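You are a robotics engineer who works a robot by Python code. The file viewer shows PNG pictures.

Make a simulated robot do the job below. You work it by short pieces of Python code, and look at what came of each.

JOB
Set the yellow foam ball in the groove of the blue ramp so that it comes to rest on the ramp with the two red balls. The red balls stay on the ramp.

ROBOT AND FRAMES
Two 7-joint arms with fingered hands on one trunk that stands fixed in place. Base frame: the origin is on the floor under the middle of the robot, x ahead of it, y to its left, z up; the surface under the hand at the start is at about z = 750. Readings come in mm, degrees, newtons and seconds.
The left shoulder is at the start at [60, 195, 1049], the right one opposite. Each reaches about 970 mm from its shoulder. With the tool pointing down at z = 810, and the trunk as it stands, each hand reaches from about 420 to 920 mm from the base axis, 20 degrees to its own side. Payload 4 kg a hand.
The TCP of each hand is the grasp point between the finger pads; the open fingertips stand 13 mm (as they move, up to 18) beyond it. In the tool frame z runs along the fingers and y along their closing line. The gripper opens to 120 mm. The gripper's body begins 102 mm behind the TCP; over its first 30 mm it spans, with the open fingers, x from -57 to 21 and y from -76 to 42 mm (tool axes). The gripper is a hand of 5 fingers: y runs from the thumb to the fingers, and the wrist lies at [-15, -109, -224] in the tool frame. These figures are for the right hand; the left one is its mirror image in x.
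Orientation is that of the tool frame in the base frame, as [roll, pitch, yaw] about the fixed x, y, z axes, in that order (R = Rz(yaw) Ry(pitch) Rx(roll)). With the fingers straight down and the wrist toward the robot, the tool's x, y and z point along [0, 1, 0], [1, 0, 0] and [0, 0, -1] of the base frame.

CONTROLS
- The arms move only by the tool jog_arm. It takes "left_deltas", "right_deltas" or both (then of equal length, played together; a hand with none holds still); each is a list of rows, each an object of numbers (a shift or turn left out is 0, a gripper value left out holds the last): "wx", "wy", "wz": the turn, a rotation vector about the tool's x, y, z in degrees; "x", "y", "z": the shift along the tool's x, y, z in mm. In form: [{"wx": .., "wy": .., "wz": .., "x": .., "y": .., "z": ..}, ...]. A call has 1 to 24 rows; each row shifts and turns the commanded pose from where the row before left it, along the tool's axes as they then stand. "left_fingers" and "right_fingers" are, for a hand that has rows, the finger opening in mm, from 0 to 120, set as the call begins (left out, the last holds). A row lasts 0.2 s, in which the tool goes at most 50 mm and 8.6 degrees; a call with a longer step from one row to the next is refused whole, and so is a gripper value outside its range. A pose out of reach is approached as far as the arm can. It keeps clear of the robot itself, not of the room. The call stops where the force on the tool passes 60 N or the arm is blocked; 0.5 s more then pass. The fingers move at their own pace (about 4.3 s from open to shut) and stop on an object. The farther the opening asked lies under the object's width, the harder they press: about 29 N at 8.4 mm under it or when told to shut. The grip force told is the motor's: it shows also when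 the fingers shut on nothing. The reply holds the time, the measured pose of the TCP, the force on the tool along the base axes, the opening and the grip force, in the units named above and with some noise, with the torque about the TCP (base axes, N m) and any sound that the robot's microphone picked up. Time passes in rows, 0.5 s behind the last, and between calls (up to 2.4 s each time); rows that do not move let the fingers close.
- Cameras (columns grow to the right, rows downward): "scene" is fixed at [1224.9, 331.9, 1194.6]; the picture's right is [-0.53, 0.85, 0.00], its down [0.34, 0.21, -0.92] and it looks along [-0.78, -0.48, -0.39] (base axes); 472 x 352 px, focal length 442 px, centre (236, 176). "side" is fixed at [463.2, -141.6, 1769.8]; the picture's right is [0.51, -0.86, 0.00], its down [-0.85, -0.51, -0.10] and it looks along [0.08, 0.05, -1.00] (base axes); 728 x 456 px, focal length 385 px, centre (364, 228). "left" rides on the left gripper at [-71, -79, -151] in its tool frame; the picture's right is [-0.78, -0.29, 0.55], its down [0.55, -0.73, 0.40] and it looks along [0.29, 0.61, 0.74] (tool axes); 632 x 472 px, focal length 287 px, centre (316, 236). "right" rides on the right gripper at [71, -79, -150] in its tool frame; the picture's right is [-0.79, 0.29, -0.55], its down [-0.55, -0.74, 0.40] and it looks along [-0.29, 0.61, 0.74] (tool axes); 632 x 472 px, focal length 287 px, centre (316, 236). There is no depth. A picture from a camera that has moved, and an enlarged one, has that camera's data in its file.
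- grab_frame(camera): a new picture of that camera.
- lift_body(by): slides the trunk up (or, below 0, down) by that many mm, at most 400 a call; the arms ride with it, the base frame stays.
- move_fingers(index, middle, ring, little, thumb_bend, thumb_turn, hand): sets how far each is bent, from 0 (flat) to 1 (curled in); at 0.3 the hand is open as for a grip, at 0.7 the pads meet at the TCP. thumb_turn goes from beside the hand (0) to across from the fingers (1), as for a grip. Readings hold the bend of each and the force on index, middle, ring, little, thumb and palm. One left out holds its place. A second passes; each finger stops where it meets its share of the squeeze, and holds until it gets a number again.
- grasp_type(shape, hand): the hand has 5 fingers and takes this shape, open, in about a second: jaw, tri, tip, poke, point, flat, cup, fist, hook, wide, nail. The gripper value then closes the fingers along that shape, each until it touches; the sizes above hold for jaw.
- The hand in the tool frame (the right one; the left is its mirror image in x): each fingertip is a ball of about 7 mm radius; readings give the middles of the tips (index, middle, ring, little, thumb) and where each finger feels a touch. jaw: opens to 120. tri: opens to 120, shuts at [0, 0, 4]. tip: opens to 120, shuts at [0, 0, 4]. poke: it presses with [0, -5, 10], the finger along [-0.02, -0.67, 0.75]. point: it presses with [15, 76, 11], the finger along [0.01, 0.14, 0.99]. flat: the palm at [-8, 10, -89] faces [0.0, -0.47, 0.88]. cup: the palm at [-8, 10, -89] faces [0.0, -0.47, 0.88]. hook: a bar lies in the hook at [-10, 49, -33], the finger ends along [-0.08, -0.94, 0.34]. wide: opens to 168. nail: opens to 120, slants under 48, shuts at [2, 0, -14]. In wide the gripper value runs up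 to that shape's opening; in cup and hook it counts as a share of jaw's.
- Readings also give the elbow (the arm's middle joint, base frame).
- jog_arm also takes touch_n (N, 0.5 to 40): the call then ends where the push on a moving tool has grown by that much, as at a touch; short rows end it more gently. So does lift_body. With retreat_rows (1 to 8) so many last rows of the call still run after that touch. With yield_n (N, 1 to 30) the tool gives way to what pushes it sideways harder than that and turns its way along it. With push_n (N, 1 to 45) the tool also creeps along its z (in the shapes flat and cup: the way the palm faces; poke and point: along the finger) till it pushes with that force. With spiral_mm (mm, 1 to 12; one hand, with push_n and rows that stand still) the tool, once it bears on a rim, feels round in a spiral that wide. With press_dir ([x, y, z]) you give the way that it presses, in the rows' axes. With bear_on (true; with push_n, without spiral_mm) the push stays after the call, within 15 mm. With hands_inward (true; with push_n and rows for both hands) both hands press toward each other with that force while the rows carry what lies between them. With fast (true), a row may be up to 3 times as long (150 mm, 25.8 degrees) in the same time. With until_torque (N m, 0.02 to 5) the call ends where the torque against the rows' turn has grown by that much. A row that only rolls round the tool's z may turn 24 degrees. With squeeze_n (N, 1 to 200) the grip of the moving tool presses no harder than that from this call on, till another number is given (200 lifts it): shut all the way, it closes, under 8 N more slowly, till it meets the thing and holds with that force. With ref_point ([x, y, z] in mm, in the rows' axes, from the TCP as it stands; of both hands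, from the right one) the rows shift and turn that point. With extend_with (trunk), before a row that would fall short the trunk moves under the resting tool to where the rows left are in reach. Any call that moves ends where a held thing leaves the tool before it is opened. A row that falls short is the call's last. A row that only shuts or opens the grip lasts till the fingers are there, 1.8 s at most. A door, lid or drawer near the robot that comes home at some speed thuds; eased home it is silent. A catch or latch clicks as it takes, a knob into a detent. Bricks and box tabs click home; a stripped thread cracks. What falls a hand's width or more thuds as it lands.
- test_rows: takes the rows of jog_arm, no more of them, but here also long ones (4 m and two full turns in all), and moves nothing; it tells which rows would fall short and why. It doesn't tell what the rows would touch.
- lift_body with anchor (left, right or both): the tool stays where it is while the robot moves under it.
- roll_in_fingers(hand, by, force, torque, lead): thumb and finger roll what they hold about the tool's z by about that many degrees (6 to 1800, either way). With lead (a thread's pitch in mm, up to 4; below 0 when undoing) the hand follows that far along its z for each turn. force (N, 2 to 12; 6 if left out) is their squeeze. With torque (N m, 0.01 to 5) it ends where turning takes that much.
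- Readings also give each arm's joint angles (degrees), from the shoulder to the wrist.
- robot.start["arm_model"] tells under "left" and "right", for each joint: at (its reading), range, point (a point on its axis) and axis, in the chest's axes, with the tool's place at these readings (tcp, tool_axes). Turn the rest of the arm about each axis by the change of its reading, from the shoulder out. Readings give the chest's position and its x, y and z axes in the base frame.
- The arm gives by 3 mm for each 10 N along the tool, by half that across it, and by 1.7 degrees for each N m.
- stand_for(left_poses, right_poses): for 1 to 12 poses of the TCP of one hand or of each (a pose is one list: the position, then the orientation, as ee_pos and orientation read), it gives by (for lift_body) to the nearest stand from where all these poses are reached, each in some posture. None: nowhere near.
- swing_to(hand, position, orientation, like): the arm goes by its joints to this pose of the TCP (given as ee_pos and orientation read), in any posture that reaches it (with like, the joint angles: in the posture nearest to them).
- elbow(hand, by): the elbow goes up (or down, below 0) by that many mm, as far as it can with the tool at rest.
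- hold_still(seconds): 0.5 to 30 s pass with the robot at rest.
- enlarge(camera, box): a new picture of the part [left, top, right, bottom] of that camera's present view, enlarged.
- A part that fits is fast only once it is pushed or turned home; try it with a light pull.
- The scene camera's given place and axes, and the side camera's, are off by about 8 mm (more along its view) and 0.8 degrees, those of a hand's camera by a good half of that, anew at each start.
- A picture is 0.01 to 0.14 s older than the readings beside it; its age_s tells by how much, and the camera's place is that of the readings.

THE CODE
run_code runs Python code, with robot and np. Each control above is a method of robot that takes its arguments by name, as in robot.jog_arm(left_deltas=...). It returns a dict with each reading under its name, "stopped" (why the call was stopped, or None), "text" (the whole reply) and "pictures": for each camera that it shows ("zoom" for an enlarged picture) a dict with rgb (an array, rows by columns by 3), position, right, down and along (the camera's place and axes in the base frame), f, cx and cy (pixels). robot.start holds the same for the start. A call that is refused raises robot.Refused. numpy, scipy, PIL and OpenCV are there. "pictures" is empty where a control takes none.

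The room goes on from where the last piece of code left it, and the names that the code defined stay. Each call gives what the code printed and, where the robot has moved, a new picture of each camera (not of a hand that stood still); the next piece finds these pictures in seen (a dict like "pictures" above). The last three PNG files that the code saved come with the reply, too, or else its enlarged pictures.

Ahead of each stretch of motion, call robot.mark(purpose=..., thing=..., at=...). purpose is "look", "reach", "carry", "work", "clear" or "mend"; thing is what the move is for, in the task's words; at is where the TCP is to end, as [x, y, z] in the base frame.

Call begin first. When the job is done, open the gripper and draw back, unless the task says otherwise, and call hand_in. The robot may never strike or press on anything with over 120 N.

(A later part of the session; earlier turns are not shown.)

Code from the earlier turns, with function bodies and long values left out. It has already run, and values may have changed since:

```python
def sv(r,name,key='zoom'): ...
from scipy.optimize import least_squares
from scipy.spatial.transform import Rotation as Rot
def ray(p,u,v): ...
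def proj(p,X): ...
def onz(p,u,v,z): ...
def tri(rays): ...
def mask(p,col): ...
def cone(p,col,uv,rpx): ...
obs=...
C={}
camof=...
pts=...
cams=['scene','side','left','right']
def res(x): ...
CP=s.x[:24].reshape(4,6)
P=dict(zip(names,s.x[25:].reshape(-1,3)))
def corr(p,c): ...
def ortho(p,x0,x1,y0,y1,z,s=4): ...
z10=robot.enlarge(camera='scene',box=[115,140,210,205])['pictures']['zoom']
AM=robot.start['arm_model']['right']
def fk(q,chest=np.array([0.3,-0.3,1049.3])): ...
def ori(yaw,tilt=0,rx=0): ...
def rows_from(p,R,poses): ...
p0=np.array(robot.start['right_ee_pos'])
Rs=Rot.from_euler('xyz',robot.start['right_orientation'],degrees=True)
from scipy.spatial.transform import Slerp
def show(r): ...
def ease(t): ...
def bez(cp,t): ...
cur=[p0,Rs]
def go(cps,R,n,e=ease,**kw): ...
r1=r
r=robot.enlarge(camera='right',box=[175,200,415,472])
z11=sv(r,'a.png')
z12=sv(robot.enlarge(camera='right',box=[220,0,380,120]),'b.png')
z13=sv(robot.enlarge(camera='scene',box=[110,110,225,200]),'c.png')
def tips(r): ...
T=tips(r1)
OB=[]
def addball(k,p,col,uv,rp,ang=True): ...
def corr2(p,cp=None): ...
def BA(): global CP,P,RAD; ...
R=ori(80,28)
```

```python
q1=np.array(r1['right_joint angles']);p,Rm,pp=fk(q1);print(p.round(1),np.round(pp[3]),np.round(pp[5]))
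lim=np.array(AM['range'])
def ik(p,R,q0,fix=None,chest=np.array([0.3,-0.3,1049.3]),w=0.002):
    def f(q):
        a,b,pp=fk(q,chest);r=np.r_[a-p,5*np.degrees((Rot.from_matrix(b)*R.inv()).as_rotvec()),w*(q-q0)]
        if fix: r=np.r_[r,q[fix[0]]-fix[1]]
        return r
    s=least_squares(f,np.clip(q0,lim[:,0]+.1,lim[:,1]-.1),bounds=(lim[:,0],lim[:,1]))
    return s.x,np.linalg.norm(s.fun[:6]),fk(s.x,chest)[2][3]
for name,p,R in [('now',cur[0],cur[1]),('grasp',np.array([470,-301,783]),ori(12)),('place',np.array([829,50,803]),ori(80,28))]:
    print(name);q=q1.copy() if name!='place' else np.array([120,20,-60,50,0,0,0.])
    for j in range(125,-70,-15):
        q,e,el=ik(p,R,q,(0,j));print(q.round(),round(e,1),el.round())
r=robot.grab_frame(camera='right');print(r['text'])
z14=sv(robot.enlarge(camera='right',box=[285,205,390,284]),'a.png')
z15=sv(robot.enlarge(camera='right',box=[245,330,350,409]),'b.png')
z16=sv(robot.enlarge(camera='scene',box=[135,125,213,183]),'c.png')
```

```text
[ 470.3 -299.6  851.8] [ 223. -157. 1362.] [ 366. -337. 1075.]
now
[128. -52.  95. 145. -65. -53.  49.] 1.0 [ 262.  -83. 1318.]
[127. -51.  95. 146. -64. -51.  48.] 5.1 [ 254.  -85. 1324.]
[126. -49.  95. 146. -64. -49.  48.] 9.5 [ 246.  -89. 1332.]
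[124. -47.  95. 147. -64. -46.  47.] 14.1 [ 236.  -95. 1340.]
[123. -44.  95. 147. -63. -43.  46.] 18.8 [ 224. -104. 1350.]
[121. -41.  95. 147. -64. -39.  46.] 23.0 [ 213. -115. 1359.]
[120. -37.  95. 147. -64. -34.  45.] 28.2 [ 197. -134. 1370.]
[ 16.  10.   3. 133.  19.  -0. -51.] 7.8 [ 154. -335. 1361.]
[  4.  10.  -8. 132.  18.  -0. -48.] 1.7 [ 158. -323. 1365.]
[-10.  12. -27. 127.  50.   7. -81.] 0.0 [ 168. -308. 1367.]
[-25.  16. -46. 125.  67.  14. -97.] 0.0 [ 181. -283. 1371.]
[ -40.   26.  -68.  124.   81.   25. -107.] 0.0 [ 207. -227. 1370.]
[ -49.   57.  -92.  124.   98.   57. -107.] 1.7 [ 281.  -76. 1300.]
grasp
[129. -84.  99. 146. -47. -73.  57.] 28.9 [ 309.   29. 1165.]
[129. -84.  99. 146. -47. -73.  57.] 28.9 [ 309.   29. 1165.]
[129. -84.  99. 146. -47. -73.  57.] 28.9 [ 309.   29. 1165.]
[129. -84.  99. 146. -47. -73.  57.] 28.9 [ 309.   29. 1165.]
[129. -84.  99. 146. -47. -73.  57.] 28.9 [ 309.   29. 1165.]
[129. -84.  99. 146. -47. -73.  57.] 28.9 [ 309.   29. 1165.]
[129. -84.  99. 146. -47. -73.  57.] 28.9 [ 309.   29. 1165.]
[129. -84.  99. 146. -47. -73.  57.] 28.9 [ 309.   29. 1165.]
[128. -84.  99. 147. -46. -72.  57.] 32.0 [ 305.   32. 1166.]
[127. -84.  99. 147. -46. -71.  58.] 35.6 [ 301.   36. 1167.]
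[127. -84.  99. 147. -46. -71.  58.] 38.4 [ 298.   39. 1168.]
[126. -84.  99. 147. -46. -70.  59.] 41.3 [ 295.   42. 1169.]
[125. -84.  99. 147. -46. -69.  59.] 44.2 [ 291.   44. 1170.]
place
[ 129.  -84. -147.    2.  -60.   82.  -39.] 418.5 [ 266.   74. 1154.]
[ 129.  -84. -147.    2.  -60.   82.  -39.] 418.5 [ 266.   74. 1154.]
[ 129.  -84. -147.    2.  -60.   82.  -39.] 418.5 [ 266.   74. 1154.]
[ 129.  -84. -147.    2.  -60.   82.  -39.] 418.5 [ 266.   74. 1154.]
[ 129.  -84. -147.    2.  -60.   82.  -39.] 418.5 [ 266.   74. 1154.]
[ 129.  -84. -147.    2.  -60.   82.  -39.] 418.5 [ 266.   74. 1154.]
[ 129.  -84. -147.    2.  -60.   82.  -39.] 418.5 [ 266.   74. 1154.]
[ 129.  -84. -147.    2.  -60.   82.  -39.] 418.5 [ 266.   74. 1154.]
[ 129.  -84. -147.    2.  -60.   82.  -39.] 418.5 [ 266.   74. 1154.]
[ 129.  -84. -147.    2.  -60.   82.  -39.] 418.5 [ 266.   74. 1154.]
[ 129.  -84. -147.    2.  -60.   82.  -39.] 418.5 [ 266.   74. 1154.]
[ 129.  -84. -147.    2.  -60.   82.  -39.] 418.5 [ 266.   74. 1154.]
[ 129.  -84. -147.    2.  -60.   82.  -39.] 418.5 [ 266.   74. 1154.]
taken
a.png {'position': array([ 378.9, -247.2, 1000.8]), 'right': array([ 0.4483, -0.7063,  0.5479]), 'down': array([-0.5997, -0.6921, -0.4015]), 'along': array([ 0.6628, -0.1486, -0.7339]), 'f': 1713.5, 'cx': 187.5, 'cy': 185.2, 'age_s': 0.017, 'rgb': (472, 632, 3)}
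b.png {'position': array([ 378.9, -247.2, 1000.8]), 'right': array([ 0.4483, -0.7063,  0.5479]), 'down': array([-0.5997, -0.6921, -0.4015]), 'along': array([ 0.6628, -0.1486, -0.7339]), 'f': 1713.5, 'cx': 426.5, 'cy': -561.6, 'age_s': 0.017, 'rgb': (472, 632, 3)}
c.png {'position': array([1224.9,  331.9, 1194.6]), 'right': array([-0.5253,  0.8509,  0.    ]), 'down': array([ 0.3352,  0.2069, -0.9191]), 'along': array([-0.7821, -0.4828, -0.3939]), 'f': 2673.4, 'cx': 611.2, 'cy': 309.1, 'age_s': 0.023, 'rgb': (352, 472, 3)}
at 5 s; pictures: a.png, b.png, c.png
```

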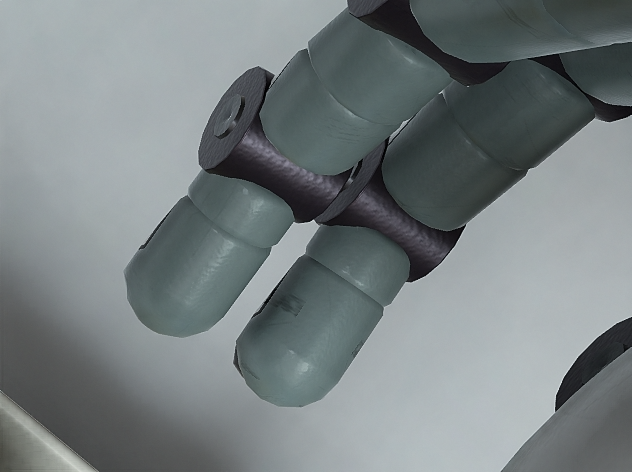

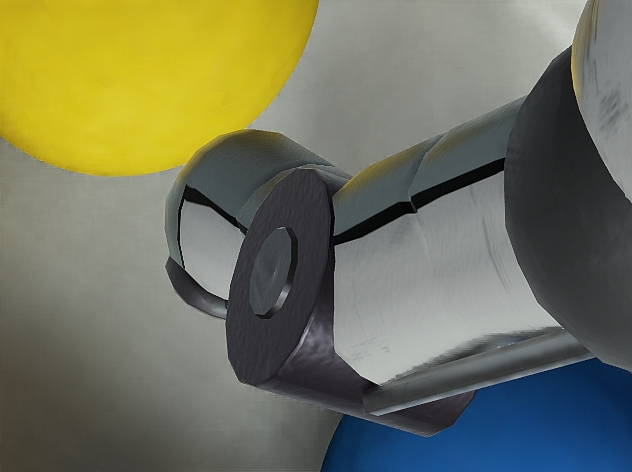

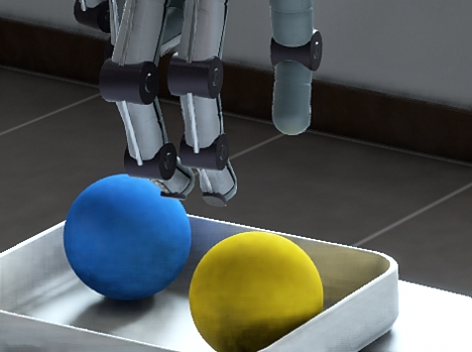

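```python
rng=np.random.default_rng(0)
def family(p,R,n=40,chest=np.array([0.3,-0.3,1049.3])):
    out=[]
    for i in range(n):
        q0=rng.uniform(lim[:,0],lim[:,1])*0.7;q0[3]=90
        q,e,el=ik(p,R,q0,chest=chest)
        if e<0.5: out.append((q,el))
    out.sort(key=lambda a:a[0][0])
    for q,el in out[::2]: print('  ',q.round(),el.round())
np.set_printoptions(suppress=True,linewidth=150)
for name,p,R in [('now',cur[0],cur[1]),('grasp',np.array([470,-301,783]),ori(12)),('place',np.array([829,50,803]),ori(80,28))]:
    print(name);family(p,R)
for t in ([([470,-301,783],ori(12,-10))],[([470,-301,783],ori(12,-20))],[([470,-301,783],ori(12,0,20))],[([470,-301,783],ori(20,-10,15))],
  [([500,-290,900],ori(12)),([640,-120,920],ori(45,15)),([815,50,880],ori(80,28)),([829,50,868],ori(80,28)),([829,50,803],ori(80,28))]):
    print(robot.test_rows(right_deltas=rows_from(cur[0],cur[1],t))['text'].split('\n')[0])
```

```text
now
   [-49.  34. -76. 145. -62. -35.  39.] [ 220. -170. 1365.]
   [-30.  14. -47. 143. -41. -14.  12.] [ 170. -278. 1376.]
   [-26.  13. -42. 142. -37. -12.   8.] [ 167. -286. 1375.]
   [-16.  11. -30. 140. -25.  -8.  -4.] [ 162. -301. 1372.]
   [-11.  12. -28. 127.  51.   7. -82.] [ 169. -307. 1367.]
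   [-10.  11. -22. 139. -16.  -6. -13.] [ 159. -309. 1370.]
   [ -9.  11. -21. 139. -14.  -6. -15.] [ 159. -310. 1370.]
   [ -8.  11. -21. 138. -13.  -6. -16.] [ 159. -310. 1369.]
   [ -4.  11. -18. 129.  39.   4. -70.] [ 164. -316. 1366.]
   [ -3.  10. -15. 136.  -3.  -4. -27.] [ 158. -315. 1368.]
   [ -1.  11. -15. 130.  33.   3. -63.] [ 162. -318. 1366.]
   [ -0.  11. -14. 130.  29.   2. -59.] [ 161. -319. 1366.]
   [  0.  11. -13. 131.  27.   2. -58.] [ 161. -319. 1366.]
   [  1.  10. -11. 134.  11.  -1. -41.] [ 159. -319. 1366.]
   [ 74.  17.  46. 131. 155.  -1. 153.] [ 119. -416. 1320.]
   [ 75.  17.  48. 129. 144.  -3. 164.] [ 119. -418. 1318.]
   [  84.   25.   65.  125.  112.  -14. -165.] [ 109. -450. 1290.]
   [  91.   27.   69.  144. -130.   19.   76.] [  91. -463. 1279.]
   [  93.   54.   89.  124.   87.  -45. -154.] [  82. -535. 1145.]
grasp
   [ -88.  -65.  -96.  124.   74.  -48. -152.] [  88. -547. 1076.]
   [ -40.   69.  -87.  125.  112.   65. -114.] [ 335.  -64. 1230.]
   [-30.  37. -54. 143. -44. -37.  21.] [ 271. -203. 1333.]
   [-22.  29. -43. 142. -37. -29.  10.] [ 252. -249. 1342.]
   [-17.  27. -37. 141. -33. -26.   5.] [ 245. -265. 1343.]
   [ -6.  23. -23. 140. -23. -21.  -7.] [ 230. -299. 1342.]
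   [  1.  22. -16. 139. -16. -18. -15.] [ 224. -314. 1340.]
   [   3.   23.  -27.  124.  101.   16. -139.] [ 227. -327. 1333.]
   [ 10.  21.  -5. 137.  -6. -15. -26.] [ 216. -333. 1336.]
   [ 13.  21.  -3. 136.  -3. -14. -30.] [ 214. -337. 1335.]
   [ 16.  20.   1. 136.   0. -14. -34.] [ 212. -343. 1333.]
   [ 18.  20.   4. 135.   4. -13. -38.] [ 210. -348. 1332.]
   [ 20.  20.   5. 134.   6. -12. -41.] [ 208. -351. 1331.]
   [ 28.  21.  13. 132.  19. -10. -56.] [ 202. -366. 1325.]
   [ 40.  22.  24. 128.  44.  -7. -85.] [ 192. -390. 1314.]
   [  49.   23.   31.  125.   63.   -7. -108.] [ 183. -410. 1303.]
   [ 51.  23.  19. 128. 135.   7. 172.] [ 176. -420. 1297.]
   [ 61.  25.  27. 132. 160.  10. 142.] [ 162. -441. 1283.]
   [  76.   32.   44.  139. -164.   18.  101.] [ 135. -478. 1249.]
place
   [-36.  96. -77.  61. -57. -62.  47.] [ 363.  -13. 1069.]
   [-34.  87. -61.  62. -70. -53.  41.] [ 370.  -36. 1109.]
   [-29.  80. -46.  63. -81. -45.  38.] [ 379.  -67. 1135.]
   [-26.  77. -39.  63. -88. -41.  38.] [ 383.  -87. 1144.]
   [-25.  76. -35.  63. -91. -39.  38.] [ 385.  -96. 1147.]
   [-21.  74. -27.  63. -98. -35.  38.] [ 390. -117. 1150.]
   [ -18.   76.  -11.   41.   38.   35. -102.] [ 394. -116. 1134.]
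   [ -14.   72.  -15.   62. -113.  -29.   42.] [ 397. -152. 1148.]
   [-12.  73.   8.  46.  13.  29. -92.] [ 399. -146. 1137.]
   [ -6.  73.  20.  51.  -7.  26. -82.] [ 403. -170. 1133.]
   [ -4.  73.  24.  53. -15.  25. -78.] [ 404. -180. 1130.]
   [  1.  74.  34.  57. -34.  24. -66.] [ 407. -203. 1119.]
   [  8.  77.  47.  61. -59.  26. -52.] [ 409. -231. 1092.]
   [  8.  78.  48.  61. -60.  27. -52.] [ 409. -233. 1089.]
   [ 12.  86.  50.  40. 139. -35.  97.] [ 411. -234. 1034.]
   [ 13.  89.  59.  39. 128. -39.  99.] [ 410. -233. 1021.]
   [ 14.  94.  72.  37. 113. -43. 102.] [ 409. -230. 1002.]
right hand would fall short: row 1 (row 1: joint 1, 4 at its end (1 is at the shoulder); short by 56.0 mm and 8.0 degrees; another posture of the arm reaches the last pose; with extend_with the robot looks for a place from which the rows are in reach)
right hand would fall short: row 1 (row 1: joint 1 at its end (1 is at the shoulder); short by 57.0 mm and 16.0 degrees; another posture of the arm reaches the last pose; with extend_with the robot looks for a place from which the rows are in reach)
right hand would fall short: row 1 (row 1: joint 1, 4 at its end (1 is at the shoulder); short by 63.0 mm and 18.0 degrees; another posture of the arm reaches the last pose; with extend_with the robot looks for a place from which the rows are in reach)
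right hand would fall short: row 1 (row 1: joint 1, 4 at its end (1 is at the shoulder); short by 63.0 mm and 18.0 degrees; another posture of the arm reaches the last pose; with extend_with the robot looks for a place from which the rows are in reach)
right hand would fall short: row 3, 4, 5 (row 3: joint 1, 2 at its end (1 is at the shoulder); short by 75.0 mm and 11.0 degrees; another posture of the arm reaches the last pose; with extend_with the robot looks for a place from which the rows are in reach)
at 5 s; pictures: scene, side
```

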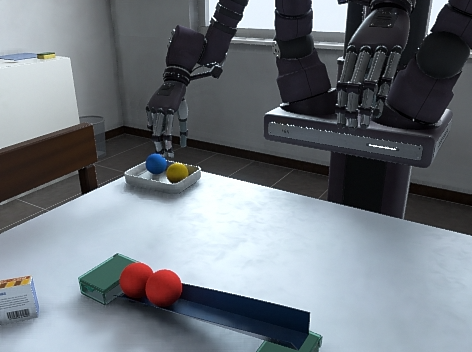

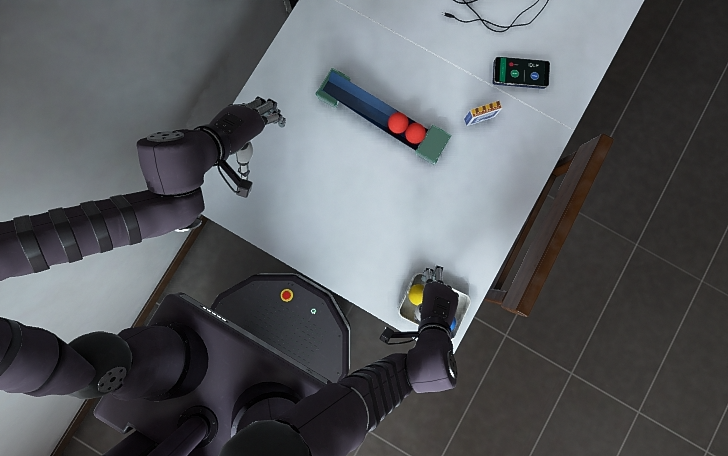

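```python
ch=np.array([0.3,-0.3,985])
def path(qa,qb,ch):
    for t in np.linspace(0,1,9):
        p,Rm,pp=fk(qa*(1-t)+qb*t,ch);print('  ',p.round(),Rm[:,2].round(2),pp[3].round(),pp[5].round())
print('in place');path(q1,np.array([-16,11,-30,140,-25,-8,-4.]),np.array([0.3,-0.3,1049.3]))
qa,e,el=ik(np.array([480,-298,870]),ori(12),np.array([115,-25,90,143,-50,-25,25.]),chest=ch);print(qa.round(),e)
for q0 in ([-6,65,20,60,-7,26,-82],[1,65,34,60,-34,24,-66],[-26,70,-39,63,-88,-41,38],[-21,70,-27,63,-98,-35,38]):
    qb,e,el=ik(np.array([805,45,880]),ori(80,28),np.array(q0,float),(0,q0[0]),chest=ch);print(qb.round(),e);path(qa,qb,ch)
    print(ik(np.array([829,50,803]),ori(80,28),qb,chest=ch))
print(robot.test_rows(right_deltas=rows_from(cur[0],cur[1],[([469.5,-301.5,846],ori(12))]))['text'])
```

```text
in place
   [ 470. -300.  852.] [ 0.01  0.   -1.  ] [ 223. -157. 1362.] [ 366. -337. 1075.]
   [ 504. -321.  938.] [ 0.21 -0.08 -0.97] [ 157. -159. 1388.] [ 355. -340. 1137.]
   [ 515. -337. 1001.] [ 0.36 -0.09 -0.93] [ 101. -184. 1401.] [ 337. -350. 1175.]
   [ 517. -350. 1029.] [ 0.43 -0.05 -0.9 ] [  64. -223. 1403.] [ 324. -365. 1186.]
   [ 516. -354. 1021.] [ 0.44  0.   -0.9 ] [  52. -267. 1397.] [ 322. -377. 1175.]
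   [ 514. -347.  986.] [ 0.38  0.06 -0.92] [  62. -303. 1387.] [ 330. -381. 1150.]
   [ 507. -330.  937.] [ 0.27  0.1  -0.96] [  90. -325. 1378.] [ 344. -374. 1120.]
   [ 492. -312.  888.] [ 0.13  0.08 -0.99] [ 126. -324. 1373.] [ 358. -359. 1093.]
   [ 472. -304.  853.] [ 0. -0. -1.] [ 159. -302. 1372.] [ 369. -340. 1076.]
[ 86.  -3.  79. 135. -16.   9. -10.] 0.0007717121621109213
[ -6.  57.  26.  63. -19.  30. -67.] 7.8126299976997e-05
   [ 480. -298.  870.] [-0. -0. -1.] [  95. -304. 1321.] [ 377. -335. 1094.]
   [ 543. -282.  914.] [ 0.13  0.04 -0.99] [ 104. -342. 1304.] [ 418. -341. 1121.]
   [ 598. -263.  945.] [ 0.22  0.08 -0.97] [ 130. -372. 1284.] [ 462. -342. 1138.]
   [ 649. -238.  961.] [ 0.28  0.11 -0.95] [ 170. -388. 1261.] [ 509. -335. 1143.]
   [ 696. -204.  961.] [ 0.32  0.12 -0.94] [ 217. -386. 1238.] [ 559. -313. 1138.]
   [ 737. -158.  948.] [ 0.34  0.12 -0.93] [ 267. -366. 1216.] [ 608. -276. 1125.]
   [ 771. -100.  927.] [ 0.37  0.09 -0.92] [ 313. -327. 1194.] [ 650. -220. 1108.]
   [794. -31. 902.] [ 0.41  0.05 -0.91] [ 349. -271. 1175.] [ 681. -149. 1091.]
   [805.  45. 880.] [ 0.47  0.   -0.88] [ 370. -204. 1155.] [ 696.  -65. 1076.]
(array([ -4.44090474,  67.56121432,  27.18586746,  54.87792061, -20.81973555,  28.51211749, -71.09319086]), np.float64(3.0409133441514596e-05), array([ 395.18178755, -189.36650984, 1097.89363301]))
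[  1.  59.  38.  66. -38.  31. -56.] 4.214758565487975e-05
   [ 480. -298.  870.] [-0. -0. -1.] [  95. -304. 1321.] [ 377. -335. 1094.]
   [ 543. -278.  914.] [ 0.13  0.03 -0.99] [ 104. -343. 1304.] [ 419. -336. 1122.]
   [ 598. -255.  948.] [ 0.23  0.06 -0.97] [ 130. -374. 1283.] [ 463. -334. 1142.]
   [ 648. -229.  967.] [ 0.3   0.09 -0.95] [ 168. -392. 1259.] [ 509. -325. 1151.]
   [ 695. -195.  972.] [ 0.34  0.1  -0.93] [ 215. -394. 1233.] [ 557. -303. 1149.]
   [ 736. -150.  962.] [ 0.37  0.1  -0.92] [ 264. -378. 1208.] [ 605. -267. 1138.]
   [770. -94. 941.] [ 0.4   0.09 -0.91] [ 312. -344. 1184.] [ 647. -214. 1121.]
   [794. -28. 912.] [ 0.43  0.05 -0.9 ] [ 351. -294. 1161.] [ 679. -146. 1099.]
   [805.  45. 880.] [ 0.47  0.   -0.88] [ 377. -231. 1138.] [ 696.  -65. 1076.]
(array([  1.42864435,  69.21815738,  38.44480762,  58.97474985, -40.03765164,  28.68266814, -60.10722591]), np.float64(3.059942929710039e-05), array([ 399.45753309, -213.99494252, 1082.43552597]))
[ -26.   58.  -29.   71. -113.  -38.   52.] 7.877088963731658e-05
   [ 480. -298.  870.] [-0. -0. -1.] [  95. -304. 1321.] [ 377. -335. 1094.]
   [ 566. -313.  921.] [ 0.22  0.06 -0.97] [ 105. -345. 1303.] [ 417. -362. 1115.]
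   [ 639. -319.  953.] [ 0.37  0.11 -0.92] [ 136. -374. 1281.] [ 463. -381. 1118.]
   [ 704. -309.  962.] [ 0.46  0.15 -0.88] [ 182. -385. 1258.] [ 515. -384. 1106.]
   [ 760. -275.  954.] [ 0.5   0.18 -0.85] [ 234. -374. 1236.] [ 570. -366. 1087.]
   [ 801. -215.  936.] [ 0.5   0.19 -0.84] [ 284. -339. 1218.] [ 621. -324. 1069.]
   [ 823. -134.  914.] [ 0.49  0.18 -0.86] [ 325. -284. 1202.] [ 663. -259. 1059.]
   [824. -44. 894.] [ 0.46  0.12 -0.88] [ 348. -214. 1189.] [ 691. -172. 1061.]
   [805.  45. 880.] [ 0.47  0.   -0.88] [ 350. -135. 1178.] [ 696.  -65. 1076.]
(array([ -21.05394109,   67.34275109,  -25.74764755,   63.31311462, -109.06104665,  -35.53483248,   47.60982759]), np.float64(1.7539903456627885e-05), array([ 380.56007356, -130.58248888, 1120.2825833 ]))
[ -21.   56.  -21.   70. -122.  -34.   56.] 9.168900397317136e-05
   [ 480. -298.  870.] [-0. -0. -1.] [  95. -304. 1321.] [ 377. -335. 1094.]
   [ 567. -311.  925.] [ 0.22  0.05 -0.98] [ 105. -344. 1304.] [ 419. -360. 1119.]
   [ 642. -316.  962.] [ 0.37  0.1  -0.92] [ 134. -373. 1282.] [ 465. -377. 1127.]
   [ 706. -304.  978.] [ 0.47  0.14 -0.87] [ 177. -385. 1260.] [ 517. -380. 1121.]
   [ 761. -269.  976.] [ 0.51  0.17 -0.84] [ 228. -377. 1238.] [ 571. -361. 1106.]
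   [ 802. -208.  960.] [ 0.52  0.19 -0.83] [ 278. -348. 1219.] [ 621. -320. 1090.]
   [ 824. -128.  935.] [ 0.5   0.18 -0.85] [ 320. -298. 1202.] [ 663. -255. 1077.]
   [824. -39. 906.] [ 0.47  0.12 -0.87] [ 347. -233. 1188.] [ 690. -168. 1072.]
   [805.  45. 880.] [ 0.47  0.   -0.88] [ 356. -158. 1176.] [ 696.  -65. 1076.]
(array([ -16.52304939,   66.22773386,  -17.48326127,   62.31815096, -118.80001698,  -32.26118765,   51.18438349]), np.float64(1.7759765323212045e-05), array([ 385.28247452, -152.18307568, 1117.44495773]))
every row is in reach
right fingertips at the last pose, as now bent (base frame): [[507.0, -283.0, 841.0], [510.0, -301.0, 841.0], [464.0, -325.0, 912.0], [466.0, -339.0, 919.0], [429.0, -309.0, 842.0]]
at 5 s; pictures: scene, side
```

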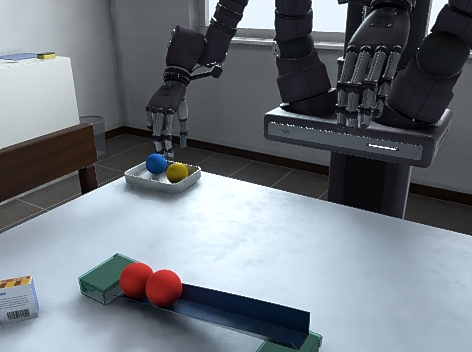

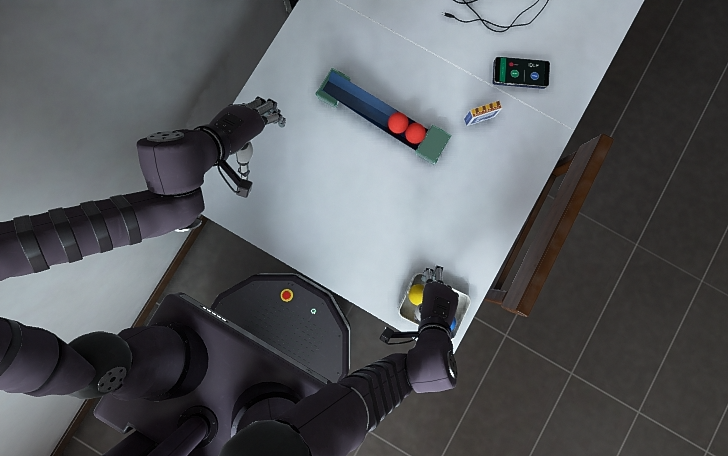

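```python
robot.mark(purpose='reach',thing='yellow foam ball',at=[470,-300.5,783])
r=go([[469.5,-301.7,846]],ori(12),1,right_fingers=62);show(r)
assert np.linalg.norm(np.array(r['right_ee_pos'][:2])-[470,-300.3])<2.5
r=robot.lift_body(by=float(783-r['right_ee_pos'][2]),touch_n=3);show(r);r2=r
z17=sv(robot.enlarge(camera='right',box=[215,200,415,400]),'a.png')
z18=sv(robot.enlarge(camera='scene',box=[125,135,213,200]),'b.png')
z19=sv(robot.enlarge(camera='side',box=[380,260,500,340]),'c.png')
```

```text
stopped None
time_s 5.9
right_ee_pos [471.1, -299.0, 847.6]
right_orientation [179.8, -0.1, 102.2]
right_force [0.3, -0.2, -0.9]
right_gripper_width 61.0
right_grip_force 0.1
right_bend [0.5, 0.5, 0.95, 0.96, 0.5, 1.0]
right_finger forces [0.0, 0.0, 0.1, 0.0, 0.0, 0.0]
right_fingertips [[8.5, 36.4, 4.4], [-9.0, 38.2, 6.0], [-24.0, -10.4, -65.7], [-37.0, -9.9, -74.3], [0.4, -36.8, 4.1]]
right_joint angles [129.4, -39.6, 100.8, 145.7, -62.2, -41.5, 40.8]
right_elbow [234.9, -143.4, 1353.1]
chest position [1.8, 1.7, 1048.0]
['time_s: 5.9', "right joints allow a turn about the tool's z of: [150.0, 0.0]"]
stopped None
time_s 10.6
right_ee_pos [469.1, -300.4, 782.6]
right_orientation [179.8, -0.1, 102.2]
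right_force [-1.0, -0.1, -0.2]
right_gripper_width 61.6
right_grip_force 0.1
right_bend [0.49, 0.49, 0.95, 0.96, 0.5, 1.0]
right_finger forces [0.1, 0.3, 0.1, 0.0, 0.0, 0.1]
right_fingertips [[9.3, 37.8, 4.9], [-9.0, 38.2, 6.0], [-24.0, -10.4, -65.7], [-37.0, -9.9, -74.3], [-0.3, -38.7, 3.8]]
right_joint angles [129.8, -39.8, 101.1, 145.6, -62.0, -41.6, 40.7]
right_elbow [236.5, -142.8, 1290.6]
chest position [0.8, -0.9, 986.2]
['time_s: 10.6', 'right_touch: [-, [-10.3, 49.6, 3.7], -, -, -]']
a.png {'position': array([ 376.9, -249. ,  932.8]), 'right': array([ 0.4466, -0.7073,  0.548 ]), 'down': array([-0.6021, -0.6906, -0.4006]), 'along': array([ 0.6619, -0.1511, -0.7342]), 'f': 676.8, 'cx': 318.4, 'cy': 85.0, 'age_s': 0.017, 'rgb': (472, 632, 3)}
b.png {'position': array([1224.9,  331.9, 1194.6]), 'right': array([-0.5253,  0.8509,  0.    ]), 'down': array([ 0.3352,  0.2069, -0.9191]), 'along': array([-0.7821, -0.4828, -0.3939]), 'f': 2369.6, 'cx': 595.4, 'cy': 221.6, 'age_s': 0.023, 'rgb': (352, 472, 3)}
c.png {'position': array([ 463.2, -141.6, 1769.8]), 'right': array([ 0.512, -0.859,  0.   ]), 'down': array([-0.8549, -0.5095, -0.0981]), 'along': array([ 0.0843,  0.0502, -0.9952]), 'f': 2195.1, 'cx': -69.2, 'cy': -182.4, 'age_s': 0.017, 'rgb': (456, 728, 3)}
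at 11 s; pictures: scene, right, left, side, a.png, b.png, c.png
```

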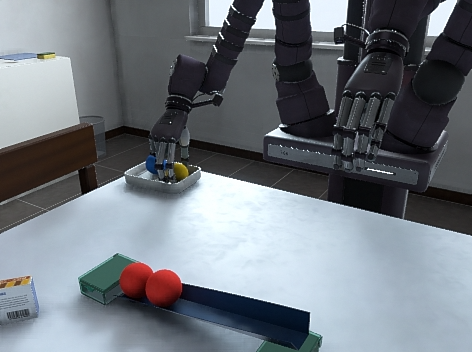

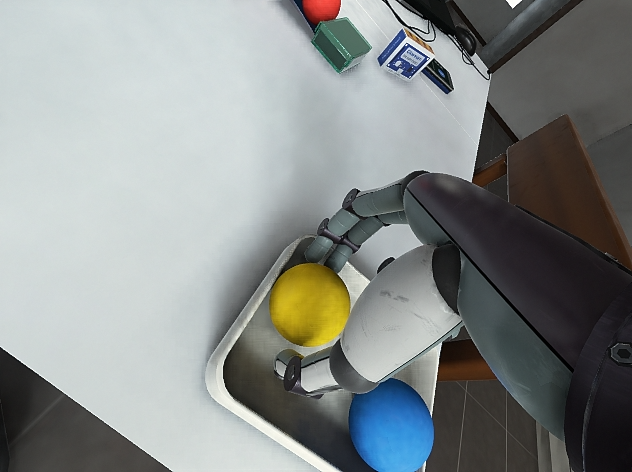

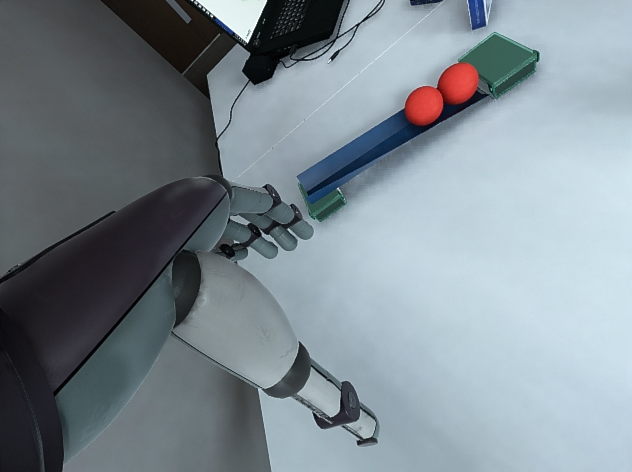

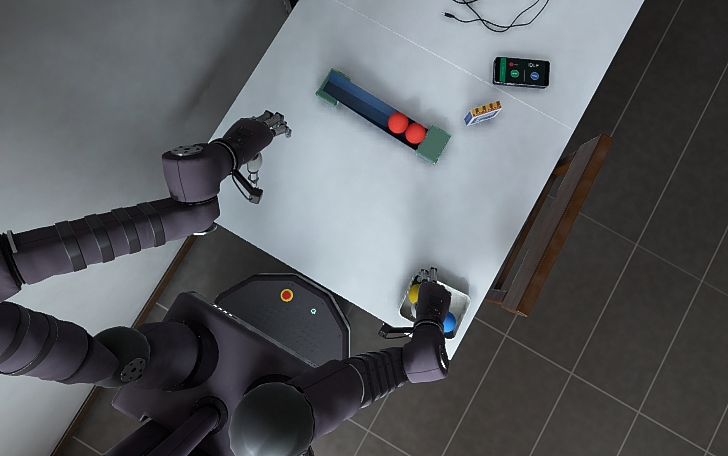

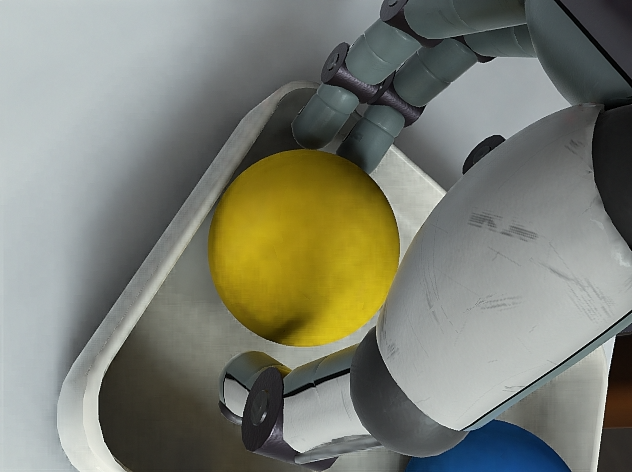

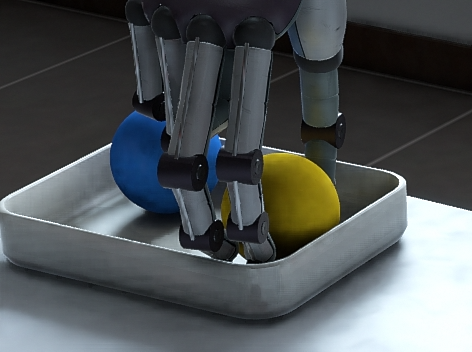

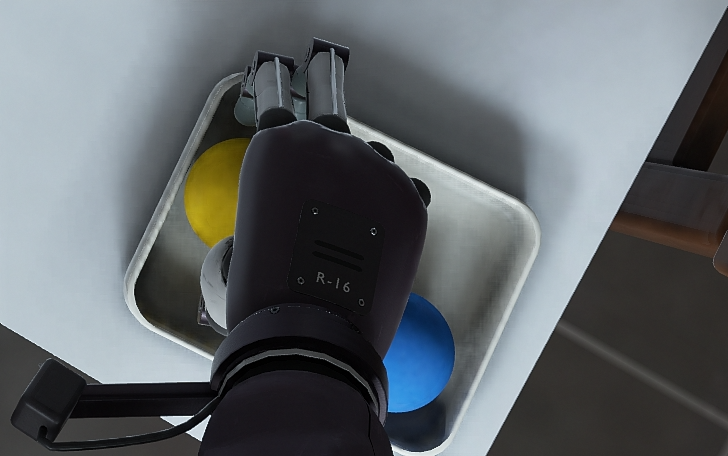

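```python
camof[id(z17)]='right'
def intool(r,X): return Rot.from_euler('xyz',r['right_orientation'],degrees=True).inv().apply(X-np.array(r['right_ee_pos']))
c=cone(z17,'y',(304,247),98)
for rad in (25.5,26,26.5,27):
    X=c[0]+c[1]*rad/np.sin(c[2]);print(rad,X.round(1),intool(r2,X).round(1))
c11=cone(z11,'y',(265,217),58);c4=C['Y'][1]
for rad in (26,26.5,27): print([(k[0]+k[1]*rad/np.sin(k[2])).round(1) for k in (c4,c11,c)])
print(tri([(k[0],k[1]) for k in (c4,c11,c)]))
```

```text
25.5 [ 469.5 -303.2  780.4] [-2.8 -0.2  2.2]
26 [ 471.3 -304.2  777.4] [-4.2  1.3  5.2]
26.5 [ 473.1 -305.3  774.4] [-5.7  2.9  8.2]
27 [ 474.9 -306.4  771.4] [-7.1  4.4 11.2]
[array([ 470.7, -304.5,  786.1]), array([ 471.7, -302.7,  779.9]), array([ 471.3, -304.2,  777.4])]
[array([ 472.4, -304.8,  778. ]), array([ 473.4, -303.7,  775.7]), array([ 473.1, -305.3,  774.4])]
[array([ 474.1, -305.1,  769.9]), array([ 475.2, -304.8,  771.4]), array([ 474.9, -306.4,  771.4])]
(array([ 473.37059959, -304.73824769,  774.50654381]), [np.float64(0.30267200060925525), np.float64(0.9090434435043623), np.float64(0.6168535550958191)])
at 11 s; pictures: none, as the robot has not moved
```

```python
robot.mark(purpose='reach',thing='yellow foam ball',at=[469,-300.5,783])
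r=robot.jog_arm(right_deltas=[{}],right_fingers=40,squeeze_n=8);show(r);r3=r
z20=sv(robot.enlarge(camera='right',box=[215,200,415,400]),'a.png')
c=cone(z20,'y',(304,247),98);print(intool(r,c[0]+c[1]*26/np.sin(c[2])).round(1))
cur=[np.array(r['right_ee_pos']),Rot.from_euler('xyz',r['right_orientation'],degrees=True)]
print(robot.test_rows(right_deltas=rows_from(cur[0],cur[1],[([469,-301,810],ori(12)),([472,-301,835],ori(12)),([490,-297,865],ori(12))]))['text'])
```

```text
stopped None
time_s 12.6
right_ee_pos [469.2, -300.2, 782.4]
right_orientation [179.9, -0.1, 102.2]
right_force [-0.2, 0.6, 0.0]
right_gripper_width 34.7
right_grip_force 1.2
right_bend [0.59, 0.59, 1.0, 1.0, 0.58, 1.0]
right_finger forces [0.1, 0.0, 0.0, 0.0, 0.0, 0.0]
right_fingertips [[8.2, 23.8, 4.4], [-8.9, 24.0, 5.3], [-23.5, -8.0, -74.0], [-36.6, -9.0, -81.7], [0.1, -26.7, 4.2]]
right_joint angles [129.8, -39.8, 101.1, 145.6, -62.0, -41.6, 40.7]
right_elbow [236.5, -142.8, 1290.6]
chest position [0.8, -0.9, 986.2]
['time_s: 12.6', "right joints allow a turn about the tool's z of: [150.0, 0.0]"]
a.png {'position': array([ 377. , -248.9,  932.6]), 'right': array([ 0.4469, -0.707 ,  0.5481]), 'down': array([-0.6018, -0.6909, -0.4005]), 'along': array([ 0.6619, -0.1509, -0.7343]), 'f': 676.8, 'cx': 318.4, 'cy': 85.0, 'age_s': 0.035, 'rgb': (472, 632, 3)}
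[-4.8  0.8  6.3]
every row is in reach
right fingertips at the last pose, as now bent (base frame): [[512.0, -284.0, 860.0], [516.0, -300.0, 860.0], [487.0, -322.0, 939.0], [489.0, -334.0, 946.0], [465.0, -302.0, 861.0]]
at 13 s; pictures: scene, right, side, a.png
```

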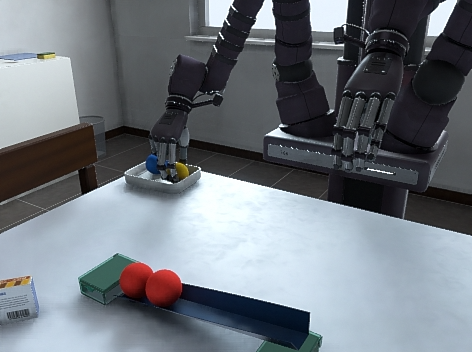

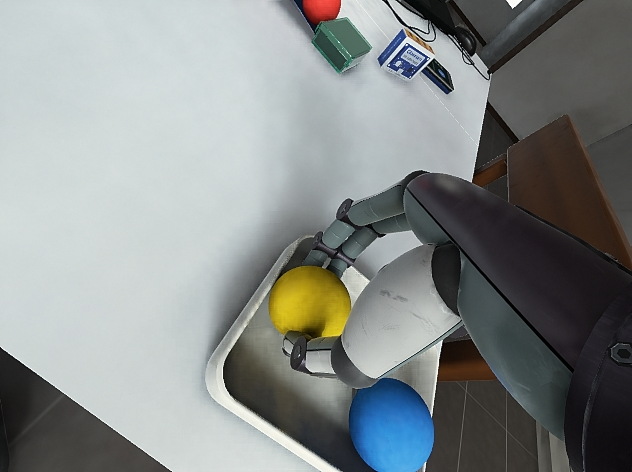

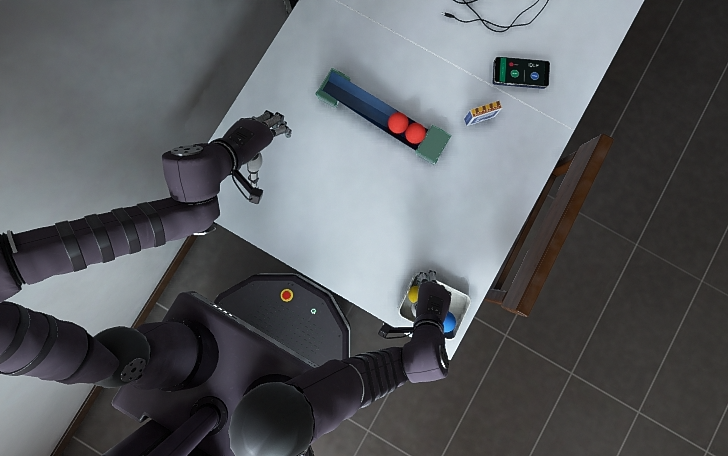

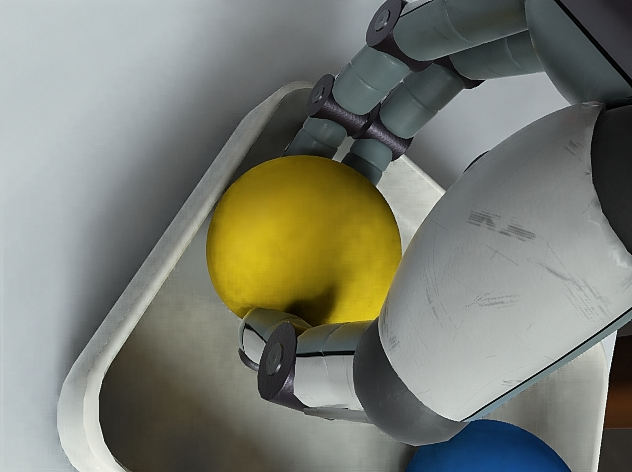

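```python
robot.mark(purpose='carry',thing='yellow foam ball',at=[485,-299,865])
r=go([[469,-303,835],[485,-299,865]],ori(12),7);show(r);r4=r
z21=sv(robot.enlarge(camera='right',box=[215,200,415,400]),'a.png')
z22=sv(robot.enlarge(camera='scene',box=[110,105,237,200]),'b.png')
c=cone(z21,'y',(304,247),98);print(intool(r,c[0]+c[1]*26/np.sin(c[2])).round(1))
```

```text
stopped None
time_s 14.5
right_ee_pos [485.2, -297.6, 863.5]
right_orientation [179.9, -0.1, 102.2]
right_force [0.0, -0.2, 0.7]
right_gripper_width 35.5
right_grip_force 0.8
right_bend [0.58, 0.58, 0.96, 0.97, 0.57, 1.0]
right_finger forces [0.1, 0.1, 0.0, 0.1, 0.1, 0.0]
right_fingertips [[9.7, 23.7, 5.1], [-8.9, 24.0, 5.3], [-24.3, -10.3, -66.8], [-36.5, -9.2, -74.3], [0.0, -29.5, 4.6]]
right_joint angles [111.5, -31.4, 81.5, 141.7, -87.8, -34.1, 62.3]
right_elbow [159.0, -155.1, 1320.5]
chest position [2.2, -0.5, 983.8]
['time_s: 14.5', "right joints allow a turn about the tool's z of: [160.0, -30.0]"]
a.png {'position': array([ 393.4, -245.7, 1014.1]), 'right': array([ 0.4468, -0.7071,  0.5483]), 'down': array([-0.6016, -0.6909, -0.4008]), 'along': array([ 0.6621, -0.1508, -0.7341]), 'f': 676.8, 'cx': 318.4, 'cy': 85.0, 'age_s': 0.036, 'rgb': (472, 632, 3)}
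b.png {'position': array([1224.9,  331.9, 1194.6]), 'right': array([-0.5253,  0.8509,  0.    ]), 'down': array([ 0.3352,  0.2069, -0.9191]), 'along': array([-0.7821, -0.4828, -0.3939]), 'f': 1637.0, 'cx': 467.6, 'cy': 263.1, 'age_s': 0.042, 'rgb': (352, 472, 3)}
[-4.5  0.2  6.3]
at 14 s; pictures: scene, right, side, a.png, b.png
```

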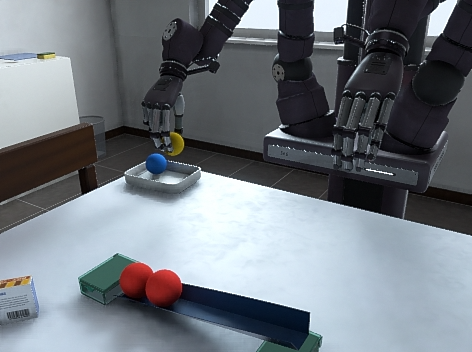

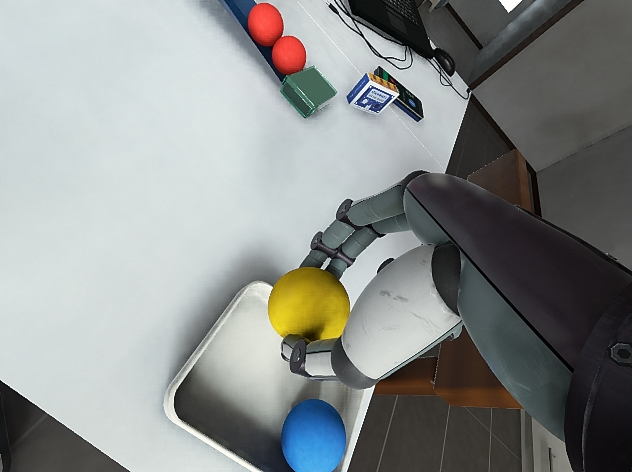

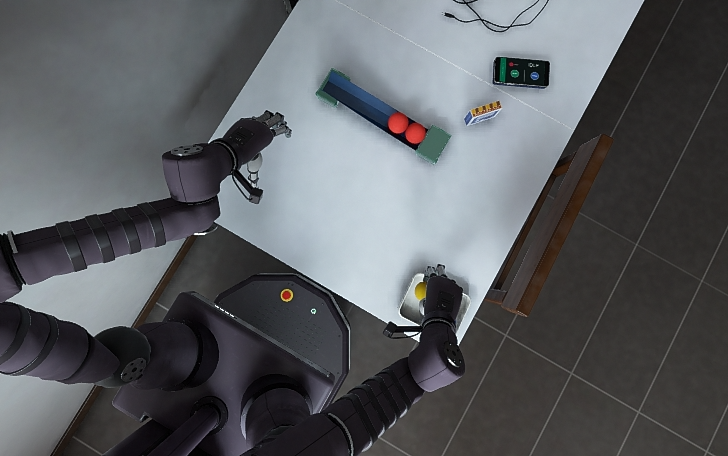

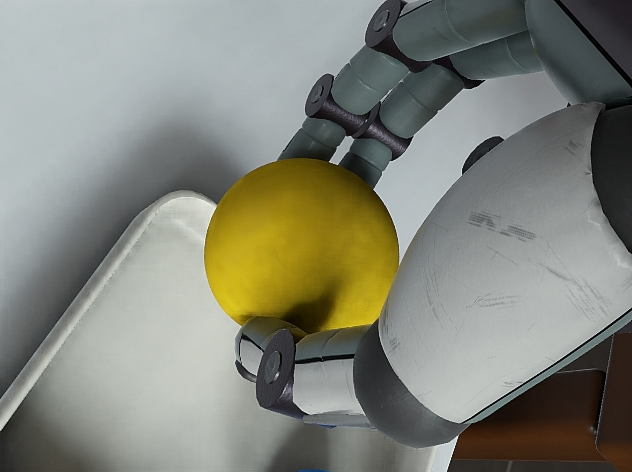

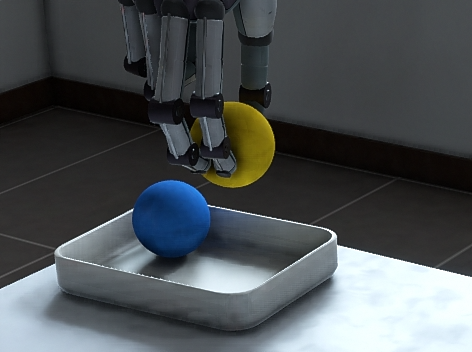

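```python
qa=np.array(r4['right_joint angles']);ch=np.array(r4['chest position'])
for q0 in ([-6,65,20,60,-7,26,-82],[-33,70,-50,63,-88,-41,38],[-26,70,-39,63,-88,-41,38],[-18,70,-27,63,-98,-35,38]):
    qb,e,el=ik(np.array([810,48,875]),ori(80,27),np.array(q0,float),(0,q0[0]),chest=ch);print(qb.round(),e);path(qa,qb,ch)
    print(ik(np.array([828,48,801]),ori(80,27),qb,chest=ch))
```

```text
[ -6.  59.  27.  60. -20.  32. -66.] 8.033641396525735e-05
   [ 485. -298.  865.] [ 0.01  0.   -1.  ] [ 161. -156. 1322.] [ 381. -335. 1088.]
   [ 577. -313.  984.] [ 0.34 -0.09 -0.93] [ 110. -209. 1335.] [ 407. -343. 1164.]
   [ 635. -334. 1080.] [ 0.56 -0.13 -0.82] [  90. -273. 1329.] [ 429. -362. 1217.]
   [ 682. -352. 1128.] [ 0.65 -0.13 -0.75] [ 104. -332. 1308.] [ 462. -381. 1240.]
   [ 732. -348. 1123.] [ 0.66 -0.11 -0.74] [ 149. -372. 1279.] [ 513. -385. 1235.]
   [ 784. -304. 1079.] [ 0.62 -0.08 -0.78] [ 213. -380. 1245.] [ 577. -358. 1207.]
   [ 823. -215. 1014.] [ 0.55 -0.04 -0.83] [ 283. -352. 1211.] [ 641. -293. 1166.]
   [834. -92. 943.] [ 0.49 -0.02 -0.87] [ 342. -289. 1178.] [ 688. -190. 1119.]
   [810.  48. 875.] [ 0.45  0.   -0.89] [ 376. -200. 1146.] [ 705.  -62. 1072.]
(array([ -4.01361329,  67.52722984,  27.87228521,  54.94549963, -21.4983729 ,  29.53220586, -70.3280108 ]), np.float64(2.1011996185170436e-05), array([ 397.22752199, -191.6921396 , 1096.33712609]))
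[ -33.   63.  -44.   69. -100.  -46.   51.] 4.189932925995024e-05
   [ 485. -298.  865.] [ 0.01  0.   -1.  ] [ 161. -156. 1322.] [ 381. -335. 1088.]
   [ 554. -300.  989.] [ 0.31  0.1  -0.95] [ 101. -215. 1336.] [ 390. -366. 1165.]
   [ 595. -317. 1067.] [ 0.49  0.23 -0.84] [  83. -288. 1325.] [ 405. -412. 1197.]
   [ 639. -332. 1084.] [ 0.55  0.33 -0.77] [ 109. -348. 1300.] [ 444. -450. 1184.]
   [ 694. -320. 1048.] [ 0.53  0.4  -0.75] [ 170. -377. 1268.] [ 508. -455. 1144.]
   [ 747. -269.  985.] [ 0.45  0.41 -0.79] [ 246. -361. 1237.] [ 582. -418. 1096.]
   [ 787. -186.  922.] [ 0.37  0.33 -0.87] [ 313. -300. 1210.] [ 649. -338. 1062.]
   [809. -80. 881.] [ 0.36  0.17 -0.92] [ 352. -205. 1186.] [ 695. -218. 1054.]
   [810.  48. 875.] [ 0.45  0.   -0.89] [ 350.  -94. 1163.] [ 705.  -62. 1072.]
(array([-27.9786813 ,  71.01706384, -40.3268402 ,  63.94864002, -95.86359794, -43.29431177,  46.18243123]), np.float64(1.542011715211755e-05), array([ 374.8621788 ,  -94.02355235, 1114.42852912]))
[ -26.   59.  -30.   68. -114.  -39.   55.] 8.233054258041684e-05
   [ 485. -298.  865.] [ 0.01  0.   -1.  ] [ 161. -156. 1322.] [ 381. -335. 1088.]
   [ 554. -294.  984.] [ 0.29  0.08 -0.95] [ 103. -212. 1336.] [ 395. -358. 1165.]
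   [ 596. -303. 1065.] [ 0.46  0.19 -0.87] [  83. -281. 1327.] [ 411. -395. 1205.]
   [ 638. -313. 1093.] [ 0.53  0.28 -0.8 ] [ 104. -341. 1304.] [ 448. -428. 1205.]
   [ 691. -301. 1071.] [ 0.53  0.35 -0.78] [ 159. -373. 1274.] [ 508. -435. 1176.]
   [ 744. -254. 1018.] [ 0.47  0.36 -0.81] [ 230. -367. 1244.] [ 580. -400. 1135.]
   [ 786. -174.  955.] [ 0.4   0.3  -0.87] [ 299. -318. 1216.] [ 647. -324. 1098.]
   [809. -71. 903.] [ 0.38  0.16 -0.91] [ 345. -235. 1192.] [ 693. -209. 1076.]
   [810.  48. 875.] [ 0.45  0.   -0.89] [ 357. -131. 1169.] [ 705.  -62. 1072.]
(array([ -21.24515848,   67.37147066,  -26.61931527,   63.18601918, -109.59994846,  -36.66579014,   49.02721822]), np.float64(1.7914138216326823e-05), array([ 382.24769368, -130.2620444 , 1119.3401219 ]))
[ -18.   58.  -16.   66. -129.  -35.   61.] 0.00012883174817820243
   [ 485. -298.  865.] [ 0.01  0.   -1.  ] [ 161. -156. 1322.] [ 381. -335. 1088.]
   [ 554. -288.  979.] [ 0.27  0.06 -0.96] [ 106. -210. 1335.] [ 400. -351. 1165.]
   [ 596. -290. 1062.] [ 0.44  0.15 -0.89] [  85. -277. 1328.] [ 418. -381. 1211.]
   [ 637. -295. 1099.] [ 0.52  0.24 -0.82] [ 102. -336. 1306.] [ 453. -409. 1221.]
   [ 687. -284. 1088.] [ 0.52  0.3  -0.8 ] [ 151. -373. 1277.] [ 509. -415. 1202.]
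   [ 740. -241. 1044.] [ 0.48  0.31 -0.82] [ 220. -374. 1246.] [ 579. -385. 1167.]
   [ 784. -165.  983.] [ 0.43  0.27 -0.87] [ 289. -336. 1216.] [ 645. -312. 1128.]
   [808. -66. 921.] [ 0.4   0.15 -0.9 ] [ 342. -263. 1189.] [ 691. -202. 1095.]
   [810.  48. 875.] [ 0.45  0.   -0.89] [ 365. -167. 1164.] [ 705.  -62. 1072.]
(array([ -13.64675383,   65.88963258,  -12.85094212,   61.18911878, -126.49794962,  -31.68057983,   55.81235736]), np.float64(1.7690906639986345e-05), array([ 390.03269364, -165.68803538, 1112.73504567]))
at 14 s; pictures: none, as the robot has not moved
```

```python
def plan(cps,R,n,e=ease,er=None):
    sl=Slerp([0,1],Rot.concatenate([cur[1],R]));er=er or e
    return [(bez([cur[0]]+list(cps),e(i/n)),sl(er(i/n))) for i in range(1,n+1)]
Rp=ori(80,27)
for mid in ([650,-120,920],[720,-300,920],[750,-380,900],[680,-330,1020],[560,-150,1000],[800,-300,870]):
    for nm,er in (('same',None),('early',lambda t:ease(min(1,t*1.5))),('late',lambda t:ease(max(0,t*1.5-.5)))):
        poses=plan([mid,[810,48,875]],Rp,20,er=er)+[([828,48,801],Rp)]
        print(mid,nm,robot.test_rows(right_deltas=rows_from(cur[0],cur[1],poses))['text'].split('\n')[0][:170])
```

```text
[650, -120, 920] same every row is in reach
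[650, -120, 920] early every row is in reach
[650, -120, 920] late every row is in reach
[720, -300, 920] same every row is in reach
[720, -300, 920] early every row is in reach
[720, -300, 920] late every row is in reach
[750, -380, 900] same every row is in reach
[750, -380, 900] early every row is in reach
[750, -380, 900] late every row is in reach
[680, -330, 1020] same every row is in reach
[680, -330, 1020] early every row is in reach
[680, -330, 1020] late every row is in reach
[560, -150, 1000] same every row is in reach
[560, -150, 1000] early every row is in reach
[560, -150, 1000] late right hand would fall short: row 17, 18, 19, 20, 21 (row 17: joint 1, 2 at its end (1 is at the shoulder); short by 8.0 mm and 2.0 degrees; another posture of the arm rea
[800, -300, 870] same every row is in reach
[800, -300, 870] early every row is in reach
[800, -300, 870] late every row is in reach
at 14 s; pictures: scene, side
```

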